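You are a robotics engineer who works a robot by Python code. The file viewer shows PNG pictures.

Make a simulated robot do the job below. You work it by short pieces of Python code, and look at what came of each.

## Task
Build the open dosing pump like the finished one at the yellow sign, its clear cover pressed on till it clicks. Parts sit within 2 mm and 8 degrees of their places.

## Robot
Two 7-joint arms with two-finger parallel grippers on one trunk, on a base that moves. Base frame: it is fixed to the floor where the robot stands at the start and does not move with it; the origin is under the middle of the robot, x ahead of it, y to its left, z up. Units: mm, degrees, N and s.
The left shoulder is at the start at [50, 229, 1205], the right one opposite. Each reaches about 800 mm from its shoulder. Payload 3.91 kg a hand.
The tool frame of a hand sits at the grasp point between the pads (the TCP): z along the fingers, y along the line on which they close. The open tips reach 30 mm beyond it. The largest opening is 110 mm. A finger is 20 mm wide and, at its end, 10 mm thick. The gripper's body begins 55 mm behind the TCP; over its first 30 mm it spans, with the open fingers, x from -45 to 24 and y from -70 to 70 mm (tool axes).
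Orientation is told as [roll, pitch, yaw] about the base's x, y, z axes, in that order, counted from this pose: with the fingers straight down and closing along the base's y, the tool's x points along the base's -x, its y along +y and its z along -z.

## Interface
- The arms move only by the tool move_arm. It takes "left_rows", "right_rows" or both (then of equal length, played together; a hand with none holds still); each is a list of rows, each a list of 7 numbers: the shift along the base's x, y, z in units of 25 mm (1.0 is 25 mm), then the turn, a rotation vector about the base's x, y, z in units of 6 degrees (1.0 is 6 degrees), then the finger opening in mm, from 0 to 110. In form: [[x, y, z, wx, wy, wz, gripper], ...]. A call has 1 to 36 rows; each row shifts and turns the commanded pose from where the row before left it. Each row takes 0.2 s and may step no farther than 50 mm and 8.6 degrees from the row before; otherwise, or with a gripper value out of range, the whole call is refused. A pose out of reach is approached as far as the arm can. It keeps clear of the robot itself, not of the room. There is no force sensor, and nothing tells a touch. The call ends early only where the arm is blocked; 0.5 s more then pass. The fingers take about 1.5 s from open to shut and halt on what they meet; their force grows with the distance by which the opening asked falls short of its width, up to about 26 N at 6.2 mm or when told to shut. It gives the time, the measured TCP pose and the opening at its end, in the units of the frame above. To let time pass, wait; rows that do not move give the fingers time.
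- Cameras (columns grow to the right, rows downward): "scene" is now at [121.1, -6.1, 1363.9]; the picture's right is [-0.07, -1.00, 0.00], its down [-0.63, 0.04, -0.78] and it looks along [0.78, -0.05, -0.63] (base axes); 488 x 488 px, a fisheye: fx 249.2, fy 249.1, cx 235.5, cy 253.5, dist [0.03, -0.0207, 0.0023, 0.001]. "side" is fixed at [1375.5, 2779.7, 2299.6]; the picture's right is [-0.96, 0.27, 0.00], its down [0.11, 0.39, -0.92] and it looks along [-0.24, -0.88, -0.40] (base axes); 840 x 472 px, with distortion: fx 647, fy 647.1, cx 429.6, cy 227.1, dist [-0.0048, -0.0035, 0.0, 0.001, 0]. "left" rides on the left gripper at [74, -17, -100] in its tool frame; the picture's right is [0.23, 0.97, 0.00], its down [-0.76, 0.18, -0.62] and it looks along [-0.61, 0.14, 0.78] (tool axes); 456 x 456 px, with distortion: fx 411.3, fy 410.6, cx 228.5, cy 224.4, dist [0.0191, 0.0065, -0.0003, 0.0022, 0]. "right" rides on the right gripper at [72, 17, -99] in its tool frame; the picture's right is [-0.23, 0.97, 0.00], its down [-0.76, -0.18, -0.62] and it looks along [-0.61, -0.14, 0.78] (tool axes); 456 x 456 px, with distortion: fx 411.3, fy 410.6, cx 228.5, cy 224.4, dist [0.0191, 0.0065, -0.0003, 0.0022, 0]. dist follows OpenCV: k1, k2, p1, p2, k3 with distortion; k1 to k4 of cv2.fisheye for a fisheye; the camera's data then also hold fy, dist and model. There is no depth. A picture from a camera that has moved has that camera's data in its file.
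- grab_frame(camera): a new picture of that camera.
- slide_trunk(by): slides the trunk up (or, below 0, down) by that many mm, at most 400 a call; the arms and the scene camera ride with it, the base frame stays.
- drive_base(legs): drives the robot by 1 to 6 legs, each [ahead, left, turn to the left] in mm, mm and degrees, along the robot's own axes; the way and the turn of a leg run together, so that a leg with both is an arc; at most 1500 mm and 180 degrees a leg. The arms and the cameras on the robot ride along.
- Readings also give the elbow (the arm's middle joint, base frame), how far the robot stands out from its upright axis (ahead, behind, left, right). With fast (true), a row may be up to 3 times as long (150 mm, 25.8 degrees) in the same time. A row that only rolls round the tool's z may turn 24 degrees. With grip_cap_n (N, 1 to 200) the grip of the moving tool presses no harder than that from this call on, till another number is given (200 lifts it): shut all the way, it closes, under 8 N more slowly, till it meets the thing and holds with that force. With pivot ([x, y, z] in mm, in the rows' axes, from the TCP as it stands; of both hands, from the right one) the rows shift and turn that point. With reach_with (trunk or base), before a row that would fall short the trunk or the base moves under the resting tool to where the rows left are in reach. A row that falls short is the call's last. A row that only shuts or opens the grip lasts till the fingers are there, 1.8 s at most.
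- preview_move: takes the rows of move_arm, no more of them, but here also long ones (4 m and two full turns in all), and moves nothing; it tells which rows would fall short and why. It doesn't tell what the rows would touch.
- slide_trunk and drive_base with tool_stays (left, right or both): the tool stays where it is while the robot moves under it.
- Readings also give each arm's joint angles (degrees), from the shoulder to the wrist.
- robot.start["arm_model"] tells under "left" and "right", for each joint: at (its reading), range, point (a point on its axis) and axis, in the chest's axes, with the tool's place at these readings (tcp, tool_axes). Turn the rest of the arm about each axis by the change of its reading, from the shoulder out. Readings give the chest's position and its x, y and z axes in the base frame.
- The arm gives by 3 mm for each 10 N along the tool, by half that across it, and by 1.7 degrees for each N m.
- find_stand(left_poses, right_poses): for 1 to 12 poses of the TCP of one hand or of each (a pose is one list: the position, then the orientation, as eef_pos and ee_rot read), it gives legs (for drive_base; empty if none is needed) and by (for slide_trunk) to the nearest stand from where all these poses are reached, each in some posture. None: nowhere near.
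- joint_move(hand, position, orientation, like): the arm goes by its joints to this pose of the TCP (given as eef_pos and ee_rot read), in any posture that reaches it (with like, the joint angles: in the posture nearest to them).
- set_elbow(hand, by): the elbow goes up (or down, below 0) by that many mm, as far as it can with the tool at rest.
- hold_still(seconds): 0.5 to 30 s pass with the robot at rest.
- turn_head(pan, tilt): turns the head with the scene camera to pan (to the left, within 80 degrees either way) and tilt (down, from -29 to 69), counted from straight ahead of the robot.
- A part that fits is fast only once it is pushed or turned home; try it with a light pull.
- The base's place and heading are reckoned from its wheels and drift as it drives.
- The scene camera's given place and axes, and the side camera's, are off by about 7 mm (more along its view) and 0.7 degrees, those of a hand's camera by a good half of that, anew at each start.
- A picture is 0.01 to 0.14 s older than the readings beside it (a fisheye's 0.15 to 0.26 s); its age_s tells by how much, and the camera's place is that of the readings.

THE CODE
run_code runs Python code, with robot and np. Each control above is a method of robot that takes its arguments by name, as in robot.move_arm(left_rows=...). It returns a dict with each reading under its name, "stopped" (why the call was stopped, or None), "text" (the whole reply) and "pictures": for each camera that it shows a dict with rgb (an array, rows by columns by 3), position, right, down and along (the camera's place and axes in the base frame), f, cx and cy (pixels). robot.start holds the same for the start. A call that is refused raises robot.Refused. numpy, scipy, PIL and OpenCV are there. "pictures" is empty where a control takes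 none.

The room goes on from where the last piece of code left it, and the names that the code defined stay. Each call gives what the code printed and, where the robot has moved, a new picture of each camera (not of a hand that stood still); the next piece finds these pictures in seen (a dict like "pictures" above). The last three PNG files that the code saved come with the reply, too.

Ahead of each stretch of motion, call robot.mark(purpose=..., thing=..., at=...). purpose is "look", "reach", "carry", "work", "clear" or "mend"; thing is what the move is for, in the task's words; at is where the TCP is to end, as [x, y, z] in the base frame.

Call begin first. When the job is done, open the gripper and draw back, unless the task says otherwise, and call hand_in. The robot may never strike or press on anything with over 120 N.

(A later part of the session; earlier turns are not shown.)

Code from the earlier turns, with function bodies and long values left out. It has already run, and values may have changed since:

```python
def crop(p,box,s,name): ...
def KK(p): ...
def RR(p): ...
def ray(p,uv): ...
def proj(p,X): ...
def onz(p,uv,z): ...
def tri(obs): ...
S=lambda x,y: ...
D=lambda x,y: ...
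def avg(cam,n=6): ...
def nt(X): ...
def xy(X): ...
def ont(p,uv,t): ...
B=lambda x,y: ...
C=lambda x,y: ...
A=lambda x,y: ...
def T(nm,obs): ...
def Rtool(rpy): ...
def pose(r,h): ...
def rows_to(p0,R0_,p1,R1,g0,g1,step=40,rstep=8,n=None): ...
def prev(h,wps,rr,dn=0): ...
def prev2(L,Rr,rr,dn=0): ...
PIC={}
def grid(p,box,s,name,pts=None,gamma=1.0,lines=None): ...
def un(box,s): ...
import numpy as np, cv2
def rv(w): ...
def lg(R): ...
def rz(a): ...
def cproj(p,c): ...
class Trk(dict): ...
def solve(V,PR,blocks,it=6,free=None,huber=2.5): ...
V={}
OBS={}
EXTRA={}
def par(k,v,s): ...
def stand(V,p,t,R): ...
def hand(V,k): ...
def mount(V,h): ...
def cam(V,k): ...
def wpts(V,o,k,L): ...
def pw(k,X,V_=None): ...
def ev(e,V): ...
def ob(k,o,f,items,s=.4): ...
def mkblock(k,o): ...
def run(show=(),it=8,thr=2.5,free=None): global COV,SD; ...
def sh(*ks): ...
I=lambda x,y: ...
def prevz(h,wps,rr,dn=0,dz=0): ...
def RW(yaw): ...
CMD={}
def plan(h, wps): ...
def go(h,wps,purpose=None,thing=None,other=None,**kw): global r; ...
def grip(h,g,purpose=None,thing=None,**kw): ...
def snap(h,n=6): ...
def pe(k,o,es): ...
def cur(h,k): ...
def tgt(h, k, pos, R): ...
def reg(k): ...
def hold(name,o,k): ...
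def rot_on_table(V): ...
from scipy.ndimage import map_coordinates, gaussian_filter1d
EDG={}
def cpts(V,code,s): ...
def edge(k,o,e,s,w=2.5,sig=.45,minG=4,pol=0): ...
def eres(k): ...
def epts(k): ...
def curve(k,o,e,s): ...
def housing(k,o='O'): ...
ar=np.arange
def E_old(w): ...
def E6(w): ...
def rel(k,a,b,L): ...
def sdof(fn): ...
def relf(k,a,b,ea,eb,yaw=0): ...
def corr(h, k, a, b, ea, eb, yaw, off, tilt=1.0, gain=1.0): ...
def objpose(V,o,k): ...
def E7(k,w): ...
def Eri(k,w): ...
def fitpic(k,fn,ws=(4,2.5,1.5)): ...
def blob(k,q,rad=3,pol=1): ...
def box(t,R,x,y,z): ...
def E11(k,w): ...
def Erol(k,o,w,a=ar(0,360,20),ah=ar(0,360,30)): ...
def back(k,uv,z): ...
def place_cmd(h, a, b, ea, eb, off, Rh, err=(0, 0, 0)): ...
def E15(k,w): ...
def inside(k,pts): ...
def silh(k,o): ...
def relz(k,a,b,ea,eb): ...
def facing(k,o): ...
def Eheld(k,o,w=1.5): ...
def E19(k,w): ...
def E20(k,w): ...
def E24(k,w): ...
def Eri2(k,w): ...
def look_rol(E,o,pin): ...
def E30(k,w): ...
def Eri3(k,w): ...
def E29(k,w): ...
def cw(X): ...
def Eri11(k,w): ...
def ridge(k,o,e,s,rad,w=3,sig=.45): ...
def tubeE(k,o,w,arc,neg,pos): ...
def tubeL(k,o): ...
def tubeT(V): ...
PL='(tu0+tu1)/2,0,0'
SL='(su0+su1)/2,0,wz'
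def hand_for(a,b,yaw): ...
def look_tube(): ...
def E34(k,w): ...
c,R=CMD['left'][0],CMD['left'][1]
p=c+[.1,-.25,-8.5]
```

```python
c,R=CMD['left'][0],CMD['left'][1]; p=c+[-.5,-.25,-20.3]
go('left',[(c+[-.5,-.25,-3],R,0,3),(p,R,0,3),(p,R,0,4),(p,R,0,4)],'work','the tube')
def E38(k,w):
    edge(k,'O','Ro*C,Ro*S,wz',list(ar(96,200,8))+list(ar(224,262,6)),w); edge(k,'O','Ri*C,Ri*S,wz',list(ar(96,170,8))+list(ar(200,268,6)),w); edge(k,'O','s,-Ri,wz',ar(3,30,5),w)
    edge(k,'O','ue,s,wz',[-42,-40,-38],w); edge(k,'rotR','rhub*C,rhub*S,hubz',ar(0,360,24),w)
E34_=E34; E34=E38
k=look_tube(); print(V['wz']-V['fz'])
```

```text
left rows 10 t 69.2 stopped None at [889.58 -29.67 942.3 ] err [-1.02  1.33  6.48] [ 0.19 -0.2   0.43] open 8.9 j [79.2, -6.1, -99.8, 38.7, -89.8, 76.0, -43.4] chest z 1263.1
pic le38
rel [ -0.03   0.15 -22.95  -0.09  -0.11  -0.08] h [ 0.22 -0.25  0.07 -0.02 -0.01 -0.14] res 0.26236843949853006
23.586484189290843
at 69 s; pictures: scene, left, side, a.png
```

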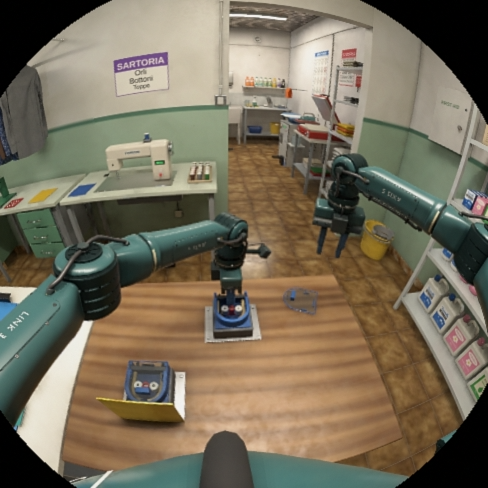

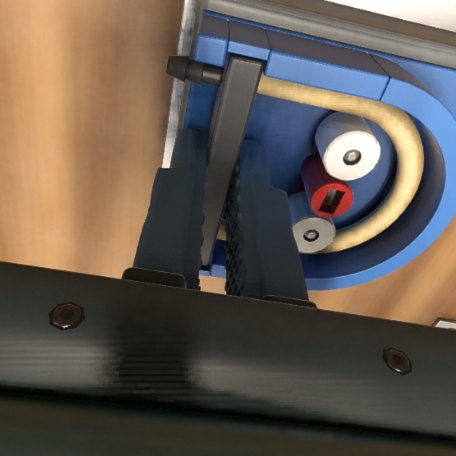

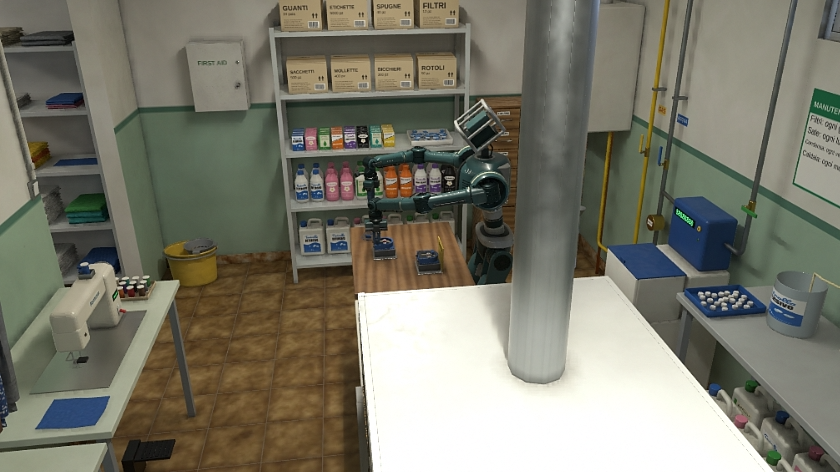

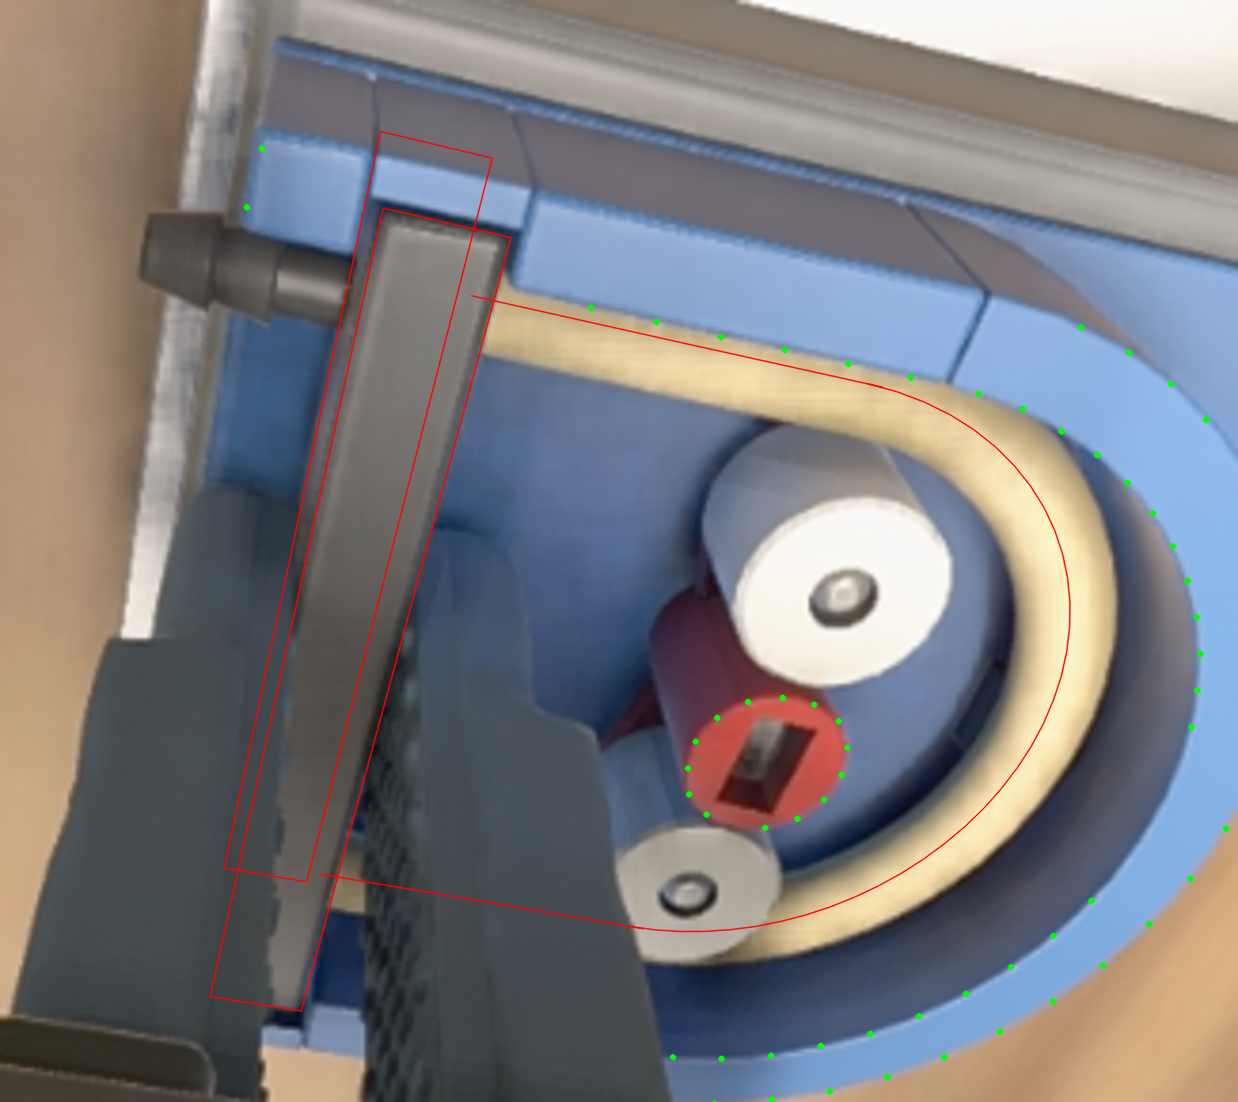

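```python
c,R=CMD['left'][0],CMD['left'][1]
go('left',[(c+[0,0,2.5],R,18,5),(c+[0,0,3],R,20,5),(c+[0,0,3.5],R,20,5),(c+[0,0,22],R,22,20),(c+[-4,-4,52],R,50,30),(c+[-22,-14,92],R,90,45),(c+[-22,-14,92],R,110,45),(c+[-22,-14,92],R,110,45)],'clear','the tube')
k=snap('left'); k2=snap('right',10)
grid(PIC[k],(90,0,390,200),4.2,'a.png',lines=housing(k),gamma=.8)
grid(PIC[k2],(100,0,270,120),7,'b.png',gamma=.8)
```

```text
left rows 9 t 71.5 stopped None at [ 864.64  -42.85 1027.7 ] err [-3.96  2.14 -0.12] [ 0.19 -0.1   0.43] open 109.9 j [88.3, -1.0, -96.8, 55.1, -87.2, 83.1, -33.1] chest z 1263.0
pic le39
pic ri13
at 72 s; pictures: scene, left, side, a.png, b.png
```

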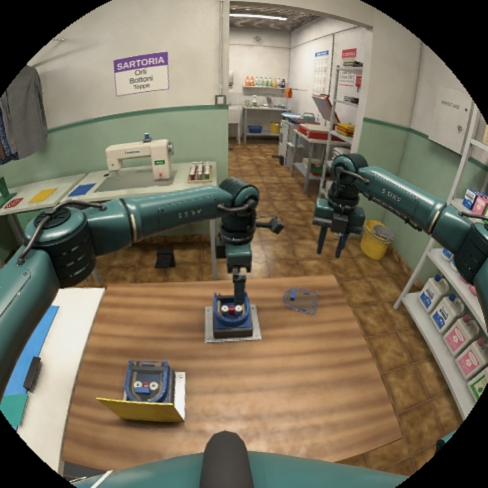

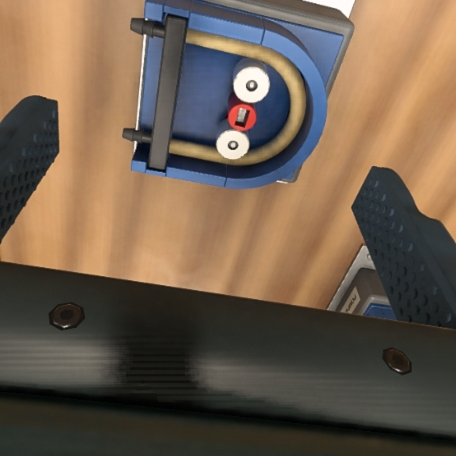

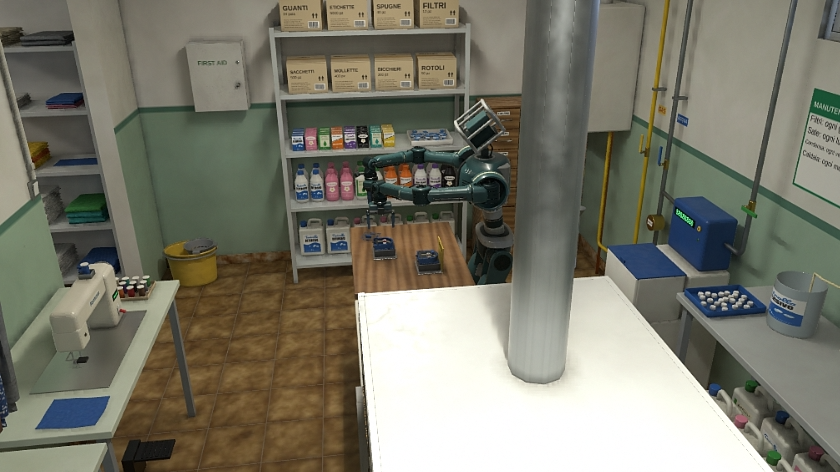

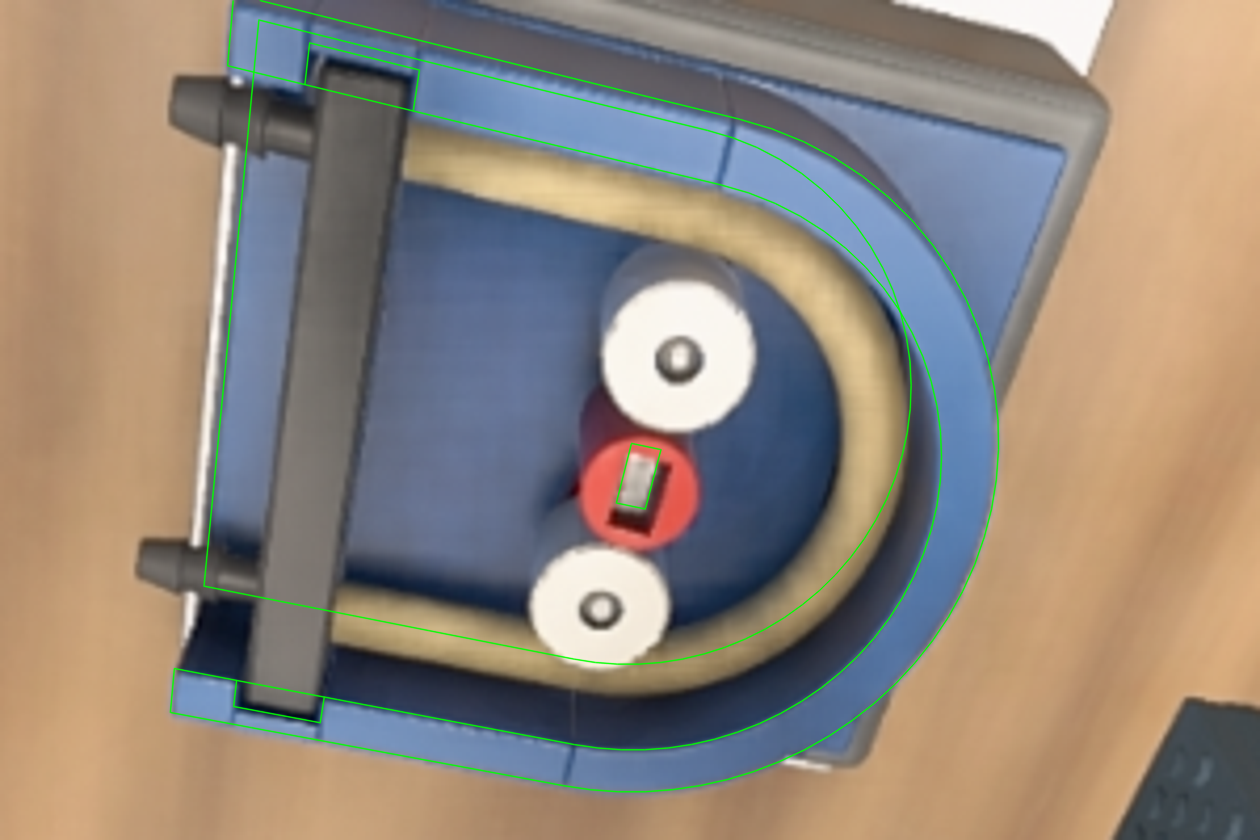

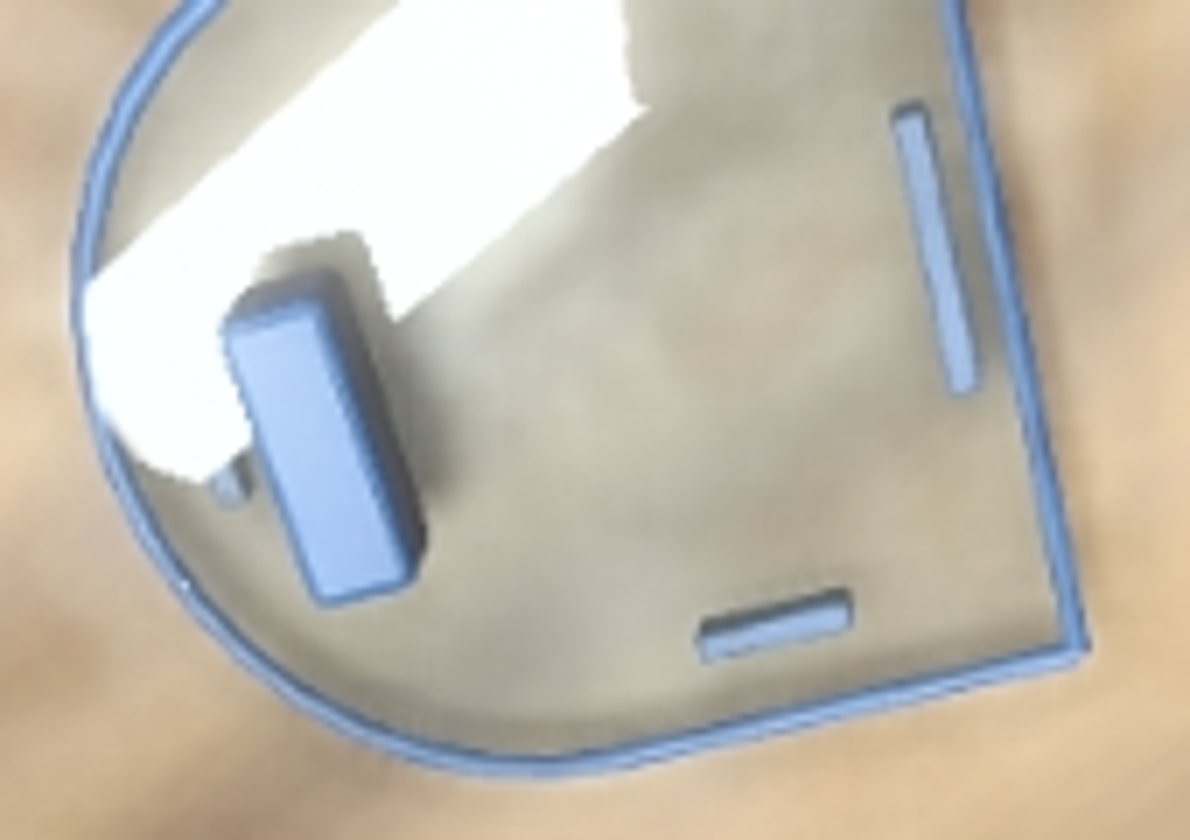

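```python
def E39(k,w):
    edge(k,'O','Ro*C,Ro*S,wz',list(ar(90,120,6))+list(ar(146,268,6)),w); edge(k,'O','Ri*C,Ri*S,wz',ar(90,268,6),w); edge(k,'O','s,Ro,wz',ar(3,53,5),w); edge(k,'O','s,-Ri,wz',ar(3,30,5),w); edge(k,'O','ue,s,wz',[-42,-40,-38,38,40,42],w)
k='le39'; fitpic(k,E39,(3,1.5)); V['h_ri13']=V['h_ri11'].copy(); fitpic('ri13',Eri11,(2,1.5))
o=V['o_O']; par('o_tubeP',[o[0]-1.2,o[1],o[2],V['fz']+.3,0,0],[2,2,2,1.5,1,1])
print(tubeE(k,'tubeP',2,ar(120,215,10),[],ar(12,33,5)))
for e,s in (('tu0,s,tz',ar(-24,25,8)),('tu1,s,tz',ar(-24,25,8)),('s,tv,tz',[38,40.5,43])): edge(k,'tubeP',e,s,1.8)
for nm,sg in (('rolA',-1),('rolB',1)):
    q=wpts(V,'rotR',None,[[sg*V['rp'],0,0]])[0]; par('o_'+nm,[q[0],q[1],0,V['fz']+V['armz'],0,0],[2,2,.01,2,.3,.3])
    for k_ in ('le29','le30','le39','ri10','ri13'): edge(k_,nm,'rr*C,rr*S,rolz',ar(0,360,24),1.8,minG=8)
edge(k,'rotR','rhub*C,rhub*S,hubz',ar(0,360,24),1.5)
# finished pump: rollers, hub, tube plate, rim
o=V['o_M']
for nm,sg in (('rolMA',-1),('rolMB',1)):
    q=wpts(V,'M',None,[[0,sg*V['rp'],0]])[0]; par('o_'+nm,[q[0],q[1],0,V['fz']+V['armz'],0,0],[2,2,.01,2,.3,.3])
    for k_ in ('le1','le2'): edge(k_,nm,'rr*C,rr*S,rolz',ar(-72,73,18),1.8,minG=6)
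for k_,v in dict(ku0=-24,ku1=-13,kv=14,kz=24,ctz=9,ta0=15,ta1=31,tvi=33,tvo=35.5,ttz=6,te0=47,te1=50,tev=12,cr=43.5,cue=54.5,cbz=8).items(): par(k_,v,4)
f=un((100,0),7)
ob('ri13','cov',f,[('ku0,kv,kz',(222,322)),('ku1,kv,kz',(317,293)),('ku1,-kv,kz',(412,585)),('ku0,-kv,kz',(317,607)),('ta0,-tvi,ttz',(697,637)),('ta1,-tvi,ttz',(851,603)),('ta0,-tvo,ttz',(702,662)),('ta1,-tvo,ttz',(853,627)),('te0,tev,ttz',(893,115)),('te1,tev,ttz',(925,108)),('te1,-tev,ttz',(978,390)),('te0,-tev,ttz',(948,397)),('cue,-cr,cbz',(1075,648))],.6)
f=un((175,225),11)
ob('ri2','cov',f,[('ku1,-kv,kz',(748,530)),('ku0,-kv,kz',(843,530)),('ku0,kv,kz',(803,722)),('ku1,kv,kz',(708,710)),('ku1,-kv,ctz',(742,445)),('ku0,-kv,ctz',(835,452)),('ta1,tvi,ttz',(318,672)),('ta0,tvi,ttz',(468,683)),('ta0,tvo,ttz',(468,703)),('ta1,tvo,ttz',(318,692)),('ta1,tvi,0',(320,635)),('ta0,tvi,0',(470,650)),('te1,-tev,ttz',(190,362)),('te0,-tev,ttz',(222,364)),('te1,tev,ttz',(170,540)),('te0,tev,ttz',(200,543)),('te1,-tev,0',(192,332)),('te0,-tev,0',(222,333)),('cue,-cr,cbz',(173,170)),('cue,cr,cbz',(107,723))],.6)
par('o_covM',[o[0],o[1],o[2],V['wz']-6,0,0],[2,2,1,4,.1,.1])
EXTRA['covMyaw']=lambda V:np.array([(V['o_covM'][2]-V['o_M'][2])/.2])
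f=un((140,20),5.5)
ob('le1','covM',f,[('ku0,-kv,kz',(470,352)),('ku0,kv,kz',(690,396)),('ku1,kv,kz',(672,473)),('ku1,-kv,kz',(460,428)),('ku0,-kv,ctz',(475,320)),('ku0,kv,ctz',(685,358)),('cu,-cv,cvz',(186,776)),('cu,cv,cvz',(741,870))],.6)
ob('le2','covM',un((0,0),2.8),[('cu,-cv,cvz',(515,255)),('cu,cv,cvz',(832,316))],.6)
for k_ in ('le1','le2'):
    for e in ('cu,-cv,cz','cu,cv,cz'): OBS[(k_,'M')].pop(e,None)
run(thr=3.5)
def covE(k,o,w,arc,neg,pos,end):
    out=[]
    for e,s in (('cr*C,cr*S,cbz',arc),('s,-cr,cbz',neg),('s,cr,cbz',pos),('cue,s,cbz',end)):
        if len(s): out.append(ridge(k,o,e,s,1.3,w,sig=.5))
    return out
for _ in range(2):
    print(covE('ri13','cov',1.6,list(ar(120,160,8))+list(ar(196,270,8)),ar(3,52,6),[],ar(-40,20,8)),covE('ri2','cov',1.2,ar(130,270,10),ar(3,52,8),ar(10,52,8),ar(-38,40,10)),covE('ri7','cov',1.2,ar(94,270,10),ar(3,45,8),ar(3,45,8),[]),covE('ri10','cov',1.2,ar(94,270,10),ar(3,36,8),ar(3,30,8),[]))
    run(thr=3.5)
sh('o_cov','ku0','ku1','kv','kz','ctz','ta0','ta1','tvi','tvo','ttz','te0','te1','tev','cr','cue','cbz','cu','cv','cvz','wz','fz')
for a,b,ea,eb in [('rolA','O','0,0,0','0,-rp,fz+armz'),('rolB','O','0,0,0','0,rp,fz+armz'),('rolMA','M','0,0,0','0,-rp,fz+armz'),('rolMB','M','0,0,0','0,rp,fz+armz'),('tubeP','O',PL,'(su0+su1)/2,0,fz'),('covM','M','0,0,ttz','0,0,wz')]:
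    print(a,*sdof(relf(None,a,b,ea,eb,0)))
print('rotor',*sdof(relf(None,'rotR','O','0,0,0','0,0,fz',90)))
def covL(k,o):
    L=[curve(k,o,'cr*C,cr*S,cbz',ar(90,271,5)),pe(k,o,['0,cr,cbz','cue/2,cr,cbz','cue,cr,cbz','cue,0,cbz','cue,-cr,cbz','cue/2,-cr,cbz','0,-cr,cbz'])]
    L.append(pe(k,o,['ku0,kv,kz','ku1,kv,kz','ku1,-kv,kz','ku0,-kv,kz','ku0,kv,kz'])); L.append(pe(k,o,['te0,tev,ttz','te1,tev,ttz','te1,-tev,ttz','te0,-tev,ttz','te0,tev,ttz']))
    for g in ('','-'): L.append(pe(k,o,[f'ta0,{g}tvi,ttz',f'ta1,{g}tvi,ttz',f'ta1,{g}tvo,ttz',f'ta0,{g}tvo,ttz',f'ta0,{g}tvi,ttz']))
    return L
par('o_tubeM',[V['o_M'][0]-1.2,V['o_M'][1],V['o_M'][2],V['fz'],0,0],[2,2,2,1.5,1,1])
grid(PIC['le1'],(160,40,320,190),7,'a.png',lines=[(l,(255,0,0)) for l in covL('le1','covM')]+tubeL('le1','tubeM')+[curve('le1','M','Ri*C,Ri*S,wz',ar(90,271,5))])
grid(PIC['ri13'],(100,0,270,120),7,'b.png',epts('ri13'),lines=[(l,(255,0,0)) for l in covL('ri13','cov')],gamma=.8)
```

```text
[np.float64(4.07), np.float64(4.02)]
cost 2217 n 3866
[np.float64(0.56), np.float64(0.04), np.float64(1.33)] [np.float64(0.39), np.float64(0.94), np.float64(0.03), np.float64(1.71)] [np.float64(0.27), np.float64(1.14), np.float64(0.04)] [np.float64(0.43), np.float64(1.05), np.float64(0.03)]
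cost 2251 n 3989
[np.float64(0.81), np.float64(0.04), np.float64(1.35)] [np.float64(0.74), np.float64(0.94), np.float64(0.03), np.float64(1.72)] [np.float64(0.24), np.float64(1.08), np.float64(0.0)] [np.float64(0.36), np.float64(1.05), np.float64(0.0)]
cost 2258 n 3990
o_cov [ 922.81 -230.37 -111.34] +- [0.3  0.31 0.13]
ku0 -22.52 +- [0.28]
ku1 -12.07 +- [0.28]
kv 14.6 +- [0.14]
kz 22.75 +- [0.46]
ctz 9.89 +- [0.68]
ta0 12.75 +- [0.33]
ta1 30.46 +- [0.33]
tvi 32.78 +- [0.33]
tvo 35.58 +- [0.36]
ttz 5.92 +- [0.48]
te0 46.35 +- [0.31]
te1 49.67 +- [0.31]
tev 13.86 +- [0.19]
cr 43.0 +- [0.11]
cue 54.38 +- [0.22]
cbz 7.81 +- [0.32]
cu 55.63 +- [0.32]
cv 44.56 +- [0.27]
cvz 8.16 +- [0.52]
wz 69.25 +- [0.23]
fz 45.67 +- [0.23]
rolA [-1.04  0.35  1.54 -0.03 -0.04 -1.52] [0.1  0.11 0.42 0.28 0.29 0.05]
rolB [ 0.67  0.17  1.51 -0.08  0.01 -1.52] [0.1  0.13 0.43 0.28 0.28 0.05]
rolMA [ 0.19  0.14  0.5   0.   -0.01 -1.79] [0.4  0.19 1.13 0.3  0.3  0.09]
rolMB [ 0.38  0.29  0.46 -0.04 -0.01 -1.79] [0.41 0.25 1.14 0.3  0.3  0.09]
tubeP [-0.26  0.47  0.33 -0.5   0.54  0.5 ] [0.15 0.39 0.75 0.86 0.38 0.26]
covM [-0.35  0.25 -1.23  0.   -0.01 -0.07] [0.71 0.27 1.68 0.1  0.1  0.14]
rotor [-0.36  0.46  0.54  0.29 -0.05 -2.75] [0.12 0.13 0.31 0.26 0.27 0.29]
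at 72 s; pictures: a.png, b.png
```

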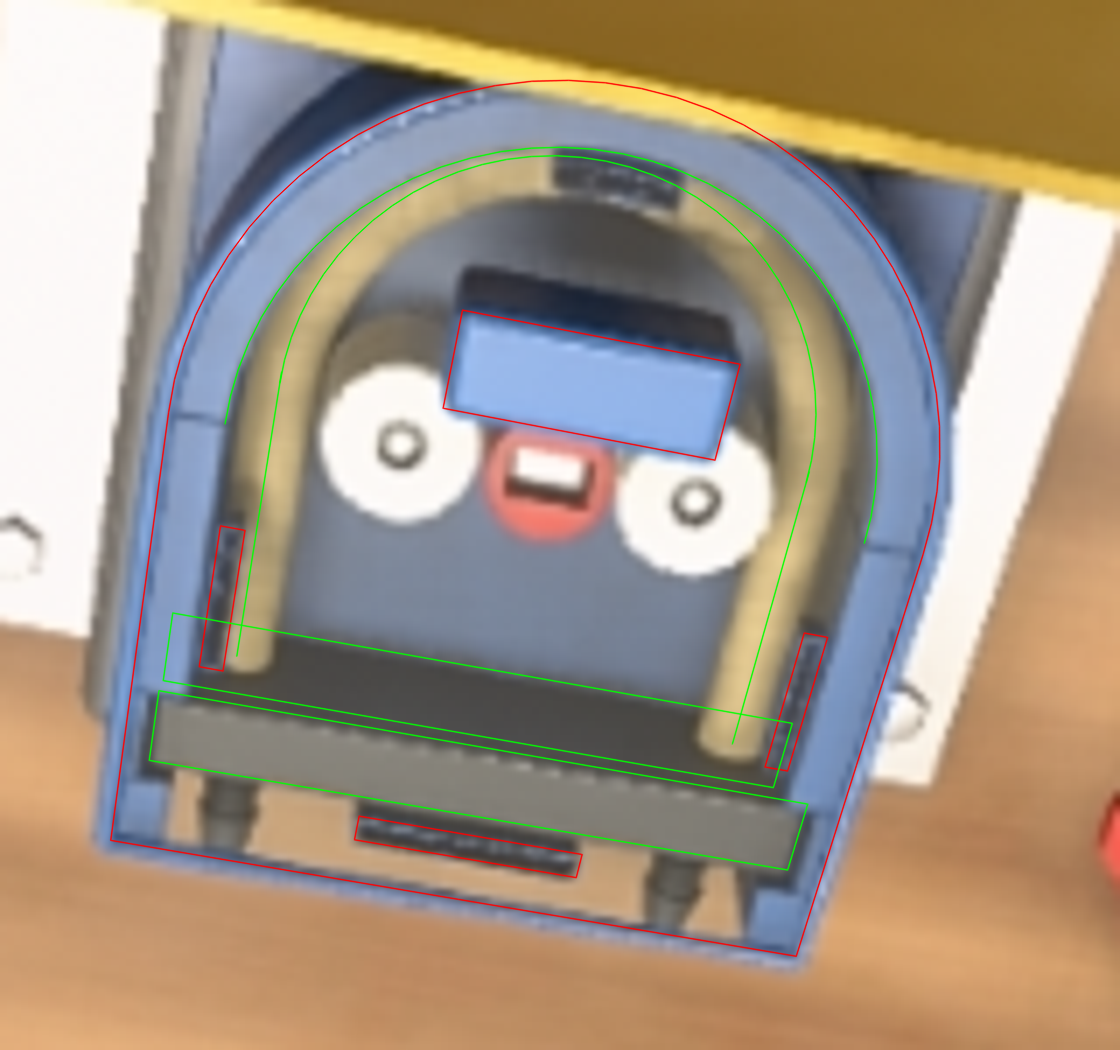

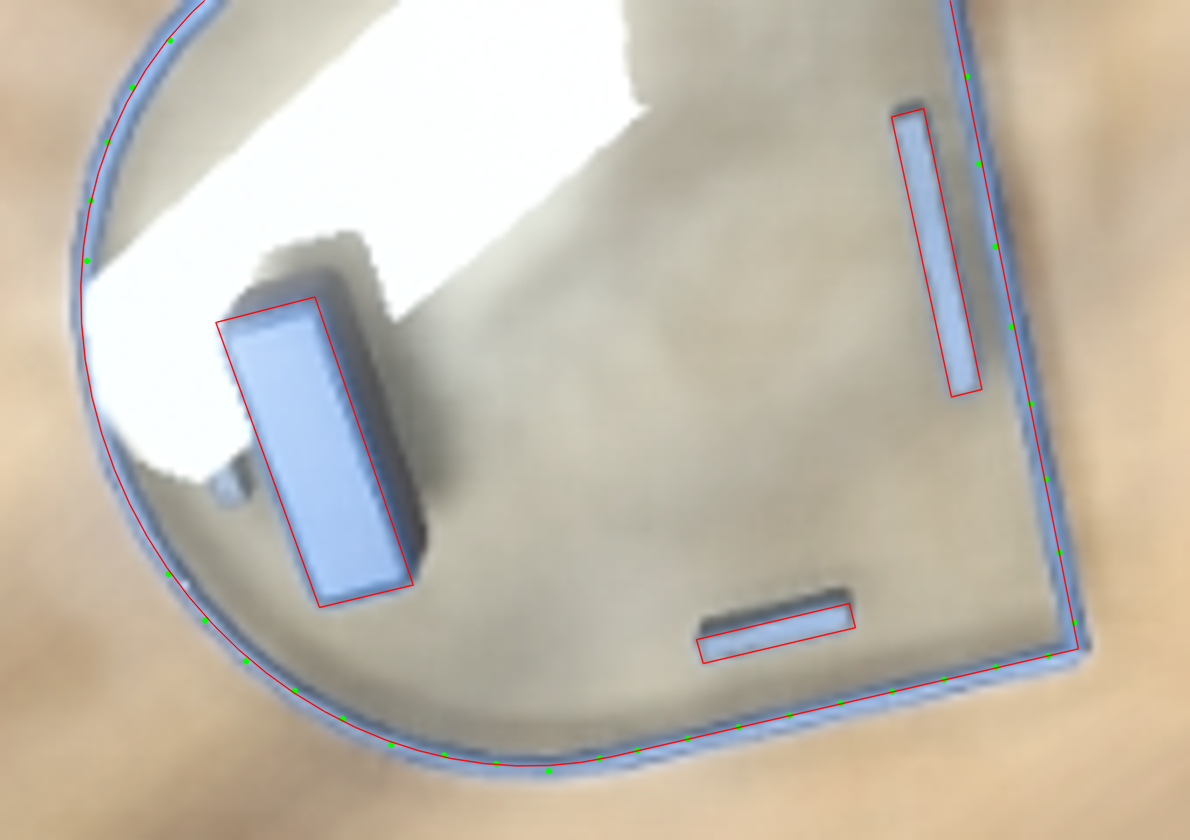

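```python
def bead(k,o,e,s,w=4,sig=.4):
    s=np.array(s,float); code=compile(e,'','eval'); X=wpts(V,o,k,cpts(V,code,s)); q=pw(k,X); q2=pw(k,wpts(V,o,k,cpts(V,code,s+.01)))
    tg=q2-q; tg/=np.linalg.norm(tg,axis=1)[:,None]; nr=np.c_[-tg[:,1],tg[:,0]]; t,R=cam(V,k); dep=(X-t)@R[:,2]
    im=PIC[k]['rgb'].astype(float); bl=(im[...,2]-im[...,0])/(im[...,2]+im[...,0]+20); keep=[];uv=[]
    for i in range(len(s)):
        hw=1.6*PIC[k]['f']/dep[i]+w; ds=np.arange(-hw,hw+.01,.1)
        pts=q[i]+ds[:,None,None]*nr[i]+np.array([-1.5,0,1.5])[None,:,None]*tg[i]
        if pts.min()<1 or pts.max()>454: continue
        g=map_coordinates(bl,[pts[...,1],pts[...,0]],order=1).mean(1); j=g.argmax()
        if g[j]-max(g[0],g[-1])<.1: continue
        a=j
        while a>0 and g[a]>(g[j]+g[0])/2: a-=1
        b=j
        while b<len(g)-1 and g[b]>(g[j]+g[-1])/2: b+=1
        keep.append(i); uv.append(q[i]+(ds[a]+ds[b])/2*nr[i])
    key='e_%s_%s_%s_%g'%(k,o,e,s[0])
    if not keep: EDG.pop(key,None); EXTRA.pop(key,None); return 0
    s=s[keep];uv=np.array(uv);nr=nr[keep]; EDG[key]=(k,o,e,s,uv,nr,sig)
    EXTRA[key]=lambda V:((pw(k,wpts(V,o,k,cpts(V,code,s)),V)-uv)*nr).sum(1)/sig
    return len(s)
def covE(k,o,w,arc,neg,pos,end):
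    return [bead(k,o,e,s,w) for e,s in (('cr*C,cr*S,cbz',arc),('s,-cr,cbz',neg),('s,cr,cbz',pos),('cue,s,cbz',end)) if len(s)]
for key in [q for q,a in EDG.items() if a[1]=='cov']: EDG.pop(key); EXTRA.pop(key)
print(covE('ri13','cov',2,list(ar(120,160,8))+list(ar(196,270,8)),ar(3,50,6),[],ar(-38,20,8)),covE('ri2','cov',1.5,ar(130,270,10),ar(3,50,8),ar(10,50,8),ar(-38,40,10)),covE('ri7','cov',1.5,ar(94,270,10),ar(3,45,8),ar(3,45,8),[]),covE('ri10','cov',1.5,ar(94,270,10),ar(3,36,8),ar(3,30,8),[]))
run(['o_cov','cr','cue','cbz','kz','ctz','ku0','ku1'],thr=3.5)
o=V['o_cov']; pk=cw(wpts(V,'cov',None,[[(V['ku0']+V['ku1'])/2,0,0]])[0]); yw=o[2]-90+.2; print(pk,yw)
ok=go('right',[([pk[0]-3,pk[1]-10,1010],yw,34,12),([pk[0]+1,pk[1],965],yw,30,12),([pk[0]+1,pk[1],965],yw,30,12)],'reach','the clear cover',
   other=[([830,10,1070],60,110,25,8.5),([700,80,1110],-25,110,25,8.5)])
if ok:
    k=snap('right'); k2=snap('left')
    grid(PIC[k],(60,0,400,230),3.6,'a.png',lines=[(l,(255,0,0)) for l in covL(k,'cov')],gamma=.8)
```

```text
[15, 8, 8] [13, 4, 5, 6] [18, 4, 6] [18, 3, 4]
cost 2225 n 3978
o_cov [ 922.52 -231.05 -111.38] +- [0.3  0.3  0.13]
cr 43.34 +- [0.1]
cue 53.67 +- [0.19]
cbz 7.64 +- [0.31]
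kz 22.78 +- [0.46]
ctz 9.93 +- [0.68]
ku0 -23.23 +- [0.26]
ku1 -12.78 +- [0.26]
[ 928.71 -214.48  859.39] -201.1765071052881
right rows 14 t 74.8 stopped None at [ 931.34 -215.26  965.8 ] err [ 1.63 -0.77  0.8 ] [0.   0.   0.08] open 29.7 j [77.3, 22.0, -87.9, 49.5, -97.2, 80.3, 49.2] chest z 1272.3
left rows 14 t 74.8 stopped None at [ 699.93   81.32 1112.9 ] err [-0.07  1.32  2.9 ] [-0.36 -0.05  0.1 ] open 109.9 j [96.0, 34.3, -90.9, 116.3, -84.4, 89.7, -123.2] chest z 1272.3
pic ri14
pic le40
at 75 s; pictures: scene, right, left, side, a.png
```

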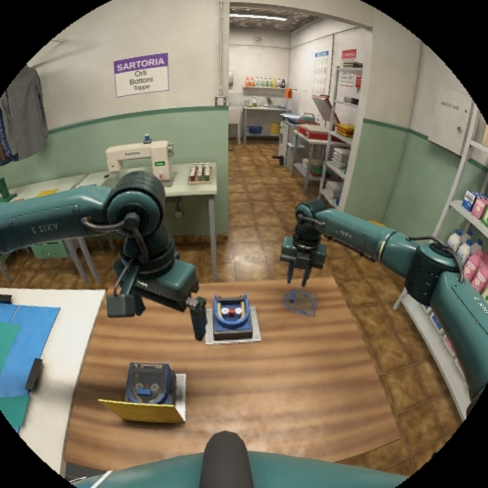

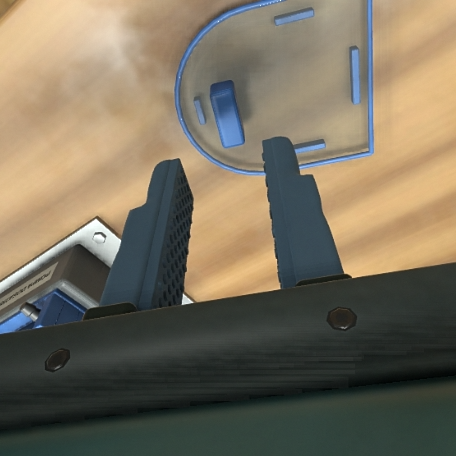

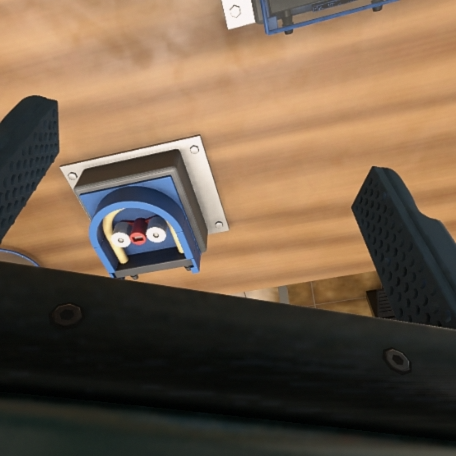

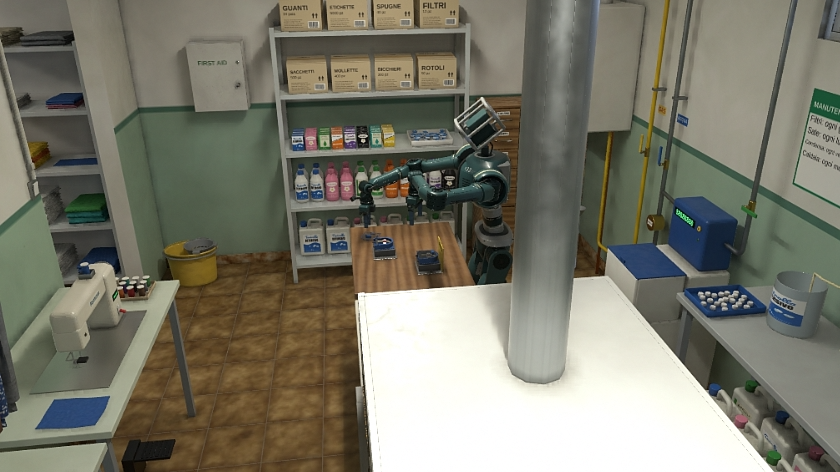

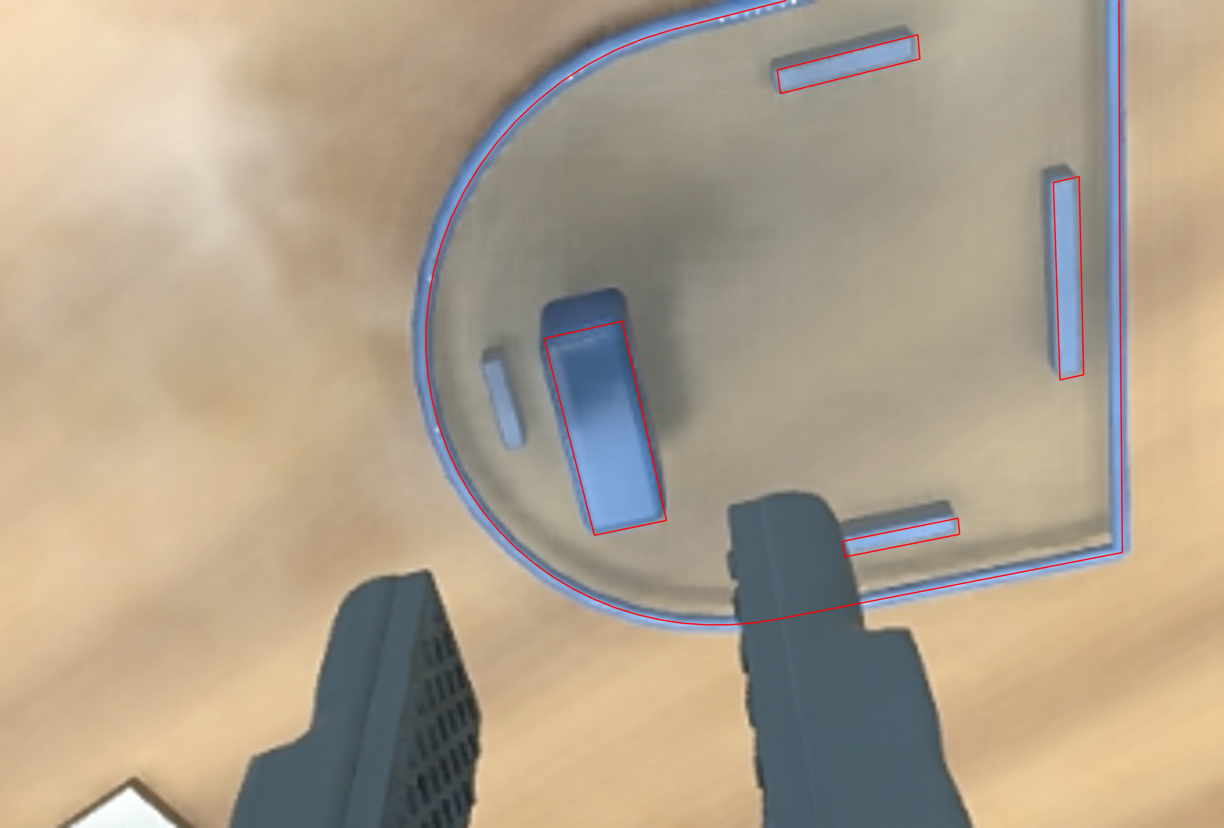

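```python
k='ri14'; f=un((60,0),3.6)
for k_,v in dict(tr0=-35.5,tr1=-32.5,trv=7).items(): par(k_,v,3)
ob(k,'cov',f,[('tr0,trv,ttz',(484,364)),('tr1,trv,ttz',(505,360)),('tr0,-trv,ttz',(505,450)),('tr1,-trv,ttz',(526,446)),('ta0,tvi,ttz',(779,93)),('ta1,tvi,ttz',(917,58)),('ta1,-tvo,ttz',(958,536)),('ta1,-tvi,0',(949,502)),('te0,tev,0',(1044,169)),('te1,tev,0',(1068,164)),('te1,-tev,ttz',(1083,377))],.7)
ob(k,'H',f,[('fw,-14.85-fo_right,fl',(430,570)),('-fw,-14.85-fo_right,fl',(482,716)),('fw,14.85+fo_right,fl',(727,506))],.5)
ob(k,'O',f,[('pu1,-pv,pz',(134,783))],.7)
run(free=['h_ri14','tr0','tr1','trv'],thr=99)
def knobE(k,o,w,far=True):
    edge(k,o,'s,-kv,kz',[-20.5,-18,-15.5],w)
    edge(k,o,'s,kv,ctz',[-20.5,-18,-15.5],w)
for _ in range(2):
    print(covE(k,'cov',2.5,ar(94,268,8),ar(19,50,6),ar(3,14,5),ar(-38,36,8))); knobE(k,'cov',2); edge(k,'cov','ku0,s,kz',ar(-10,11,5),2); edge(k,'cov','ku1,s,ctz',ar(-10,11,5),2)
    fitpic('le40',Eri3,(3,1.5)); run(thr=3.5)
sh('o_cov','cr','cue','cbz','kz','ctz','ku0','ku1','kv','tr0','tr1','tvo','te0','ttz','h_ri14','mnt_right','fo_right'); eres(k)
grid(PIC[k],(150,0,400,200),5,'a.png',epts(k),lines=[(l,(255,0,0)) for l in covL(k,'cov')],gamma=.8)
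grid(PIC['le40'],(50,125,240,290),6,'b.png',epts('le40'),gamma=.8)
```

```text
cost 19 n 4020
[22, 6, 0, 9]
cost 2293 n 4133
[22, 6, 0, 9]
cost 2316 n 4136
o_cov [ 922.71 -231.14 -111.41] +- [0.27 0.25 0.11]
cr 43.36 +- [0.08]
cue 53.73 +- [0.14]
cbz 7.45 +- [0.27]
kz 22.04 +- [0.37]
ctz 9.57 +- [0.48]
ku0 -23.8 +- [0.14]
ku1 -13.08 +- [0.15]
kv 14.51 +- [0.11]
tr0 -34.34 +- [0.28]
tr1 -31.19 +- [0.28]
tvo 35.57 +- [0.29]
te0 45.86 +- [0.23]
ttz 6.08 +- [0.37]
h_ri14 [-0.03 -0.47 -0.37  0.07  0.08  0.03] +- [0.27 0.25 0.29 0.09 0.09 0.09]
mnt_right [ 7.63  2.47 -7.08  0.3   0.01 -0.14] +- [0.25 0.25 0.54 0.08 0.08 0.06]
fo_right 0.8 +- [0.11]
   e_ri14_cov_cr*C,cr*S,cbz_94 22 mean -0.00 sd 0.09
   e_ri14_cov_s,-cr,cbz_19 6 mean 0.03 sd 0.06
   e_ri14_cov_cue,s,cbz_-38 9 mean -0.00 sd 0.13
   e_ri14_cov_s,-kv,kz_-20.5 3 mean 0.28 sd 0.78
   e_ri14_cov_s,kv,ctz_-20.5 3 mean 0.04 sd 0.04
   e_ri14_cov_ku0,s,kz_-10 5 mean 0.20 sd 0.12
   e_ri14_cov_ku1,s,ctz_-10 4 mean -0.07 sd 1.07
at 75 s; pictures: a.png, b.png
```

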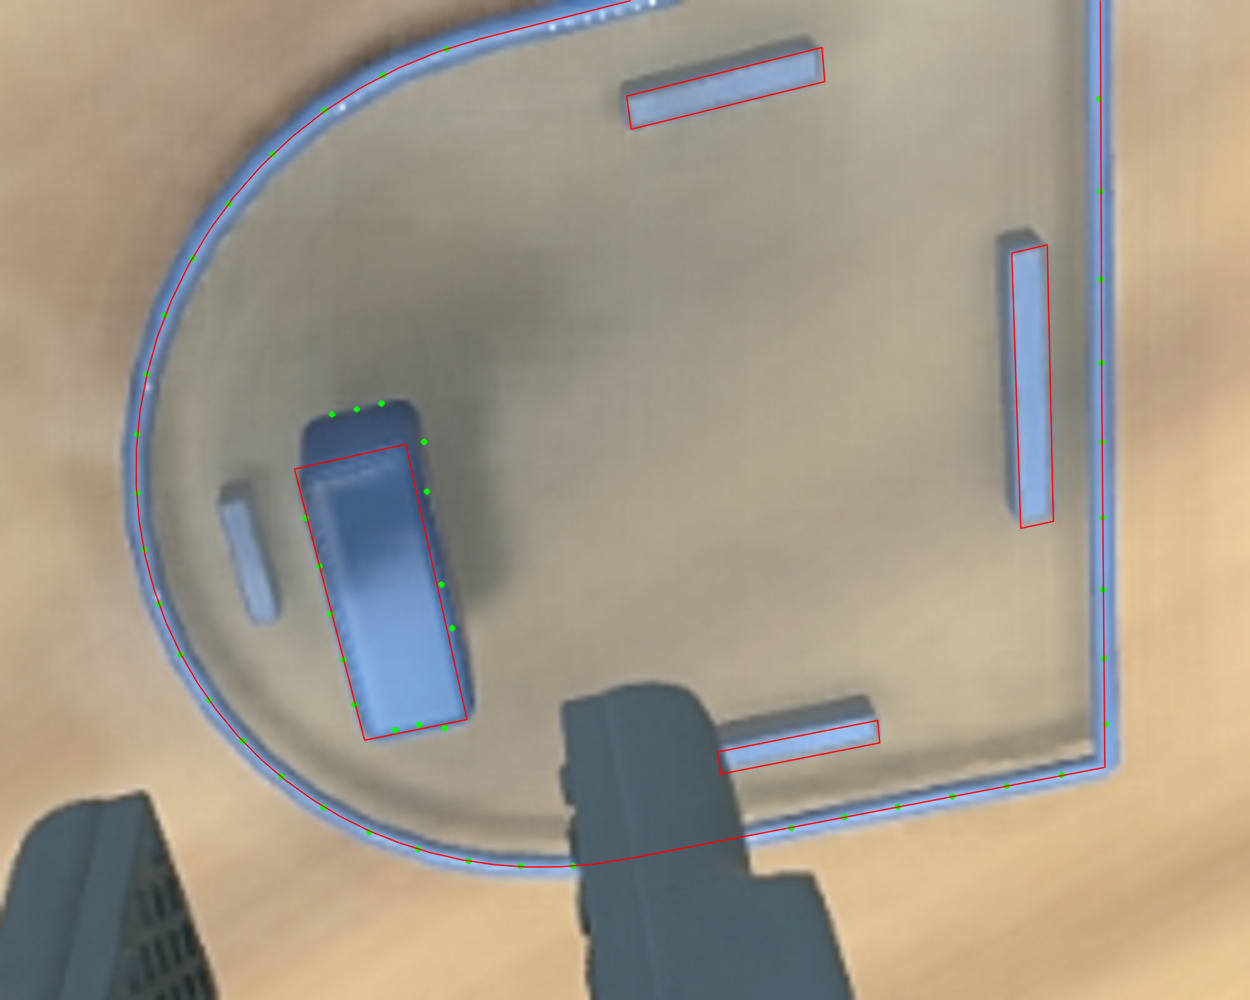

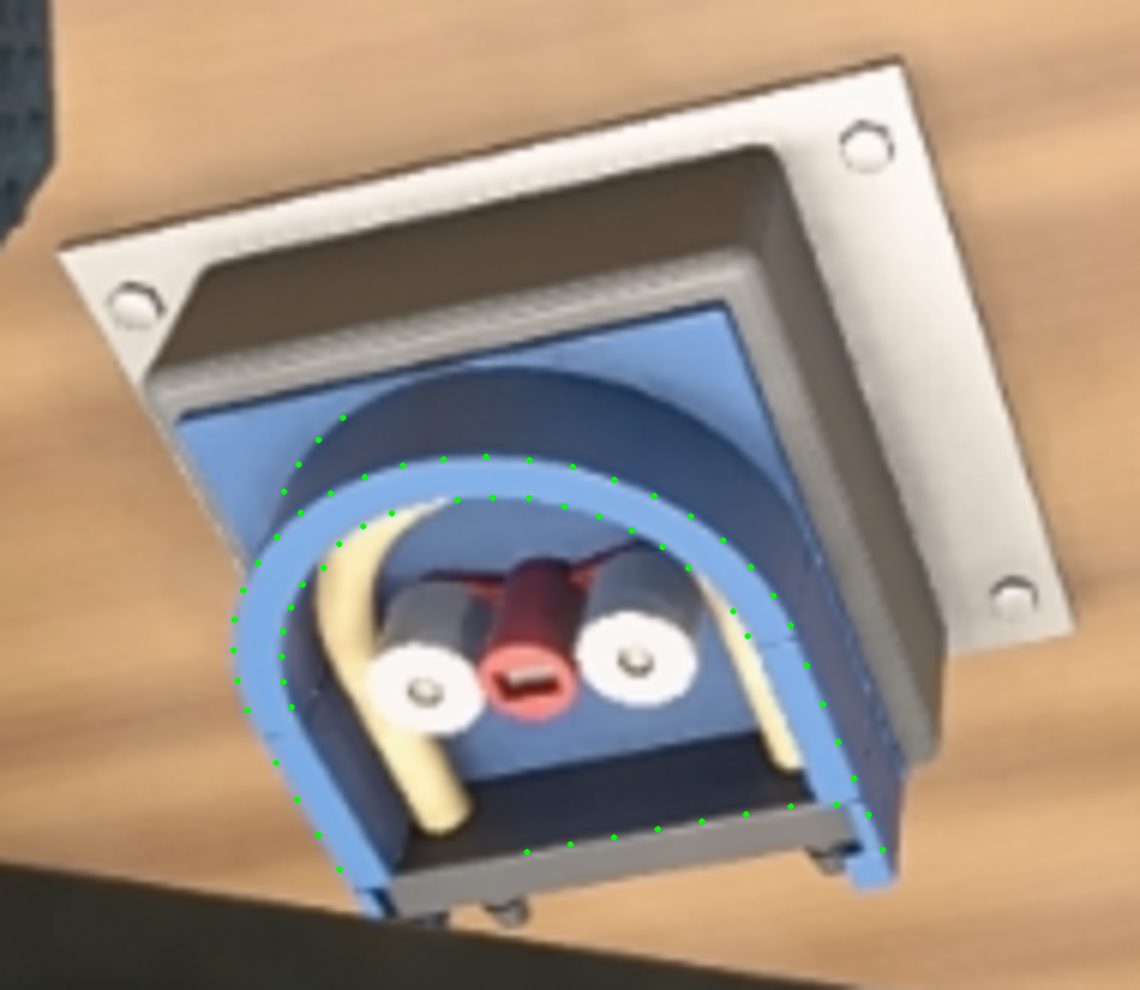

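```python
def drop(k,sub=''):
    for key in [q for q,a in EDG.items() if a[0]==k and sub in q]: EDG.pop(key); EXTRA.pop(key)
drop('le40','ue,s,fz')
ob('le40','O',un((50,125),6),[('pu0,-pv,pz',(58,251)),('pu0,pv,pz',(901,63)),('pu1,pv,pz',(1078,631)),('bu0,-bv,bz',(134,308)),('bu0,bv,bz',(866,149)),('bu1,bv,bz',(1013,599)),('fu,fv,fz',(724,307)),('fu,-fv,fz',(177,423))],.45)
run(['h_le40','o_cov'],thr=3.5)
o=V['o_cov']; KN='(ku0+ku1)/2,0,0'; pk=wpts(V,'cov',None,[[(V['ku0']+V['ku1'])/2,0,41.3]])[0]
p,R=tgt('right','ri14',pk,o[2]-90); print(p-CMD['right'][0])
go('right',[(p+[0,0,18],R,25,24),(p,R,23,9),(p,R,23,8)],'reach','the clear cover')
k=snap('right')
grip('right',0); k2=snap('right')
grid(PIC[k],(130,0,456,290),3.8,'a.png',lines=[(l,(255,0,0)) for l in covL(k,'cov')],gamma=.8)
grid(PIC[k2],(130,0,456,290),3.8,'b.png',lines=[(l,(255,0,0)) for l in covL(k2,'cov')],gamma=.8)
```

```text
cost 2323 n 4144
h_le40 [ 0.35 -0.01 -0.81 -0.01  0.17 -0.04] +- [0.31 0.28 0.33 0.07 0.07 0.07]
o_cov [ 922.68 -231.13 -111.42] +- [0.27 0.25 0.1 ]
[ -2.15   1.62 -64.61]
right rows 5 t 76.1 stopped None at [ 926.6  -213.33  901.2 ] err [-0.96 -0.47  0.81] [0.2  0.13 0.14] open 23.7 j [71.5, 18.1, -88.9, 41.9, -98.4, 73.9, 46.4] chest z 1272.3
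pic ri15
right rows 1 t 76.9 stopped None at [ 926.62 -213.43  901.  ] err [-0.94 -0.57  0.61] [0.3  0.1  0.14] open 10.9 j [71.5, 18.1, -88.9, 41.9, -98.4, 73.9, 46.4] chest z 1272.3
pic ri16
at 77 s; pictures: scene, right, side, a.png, b.png
```

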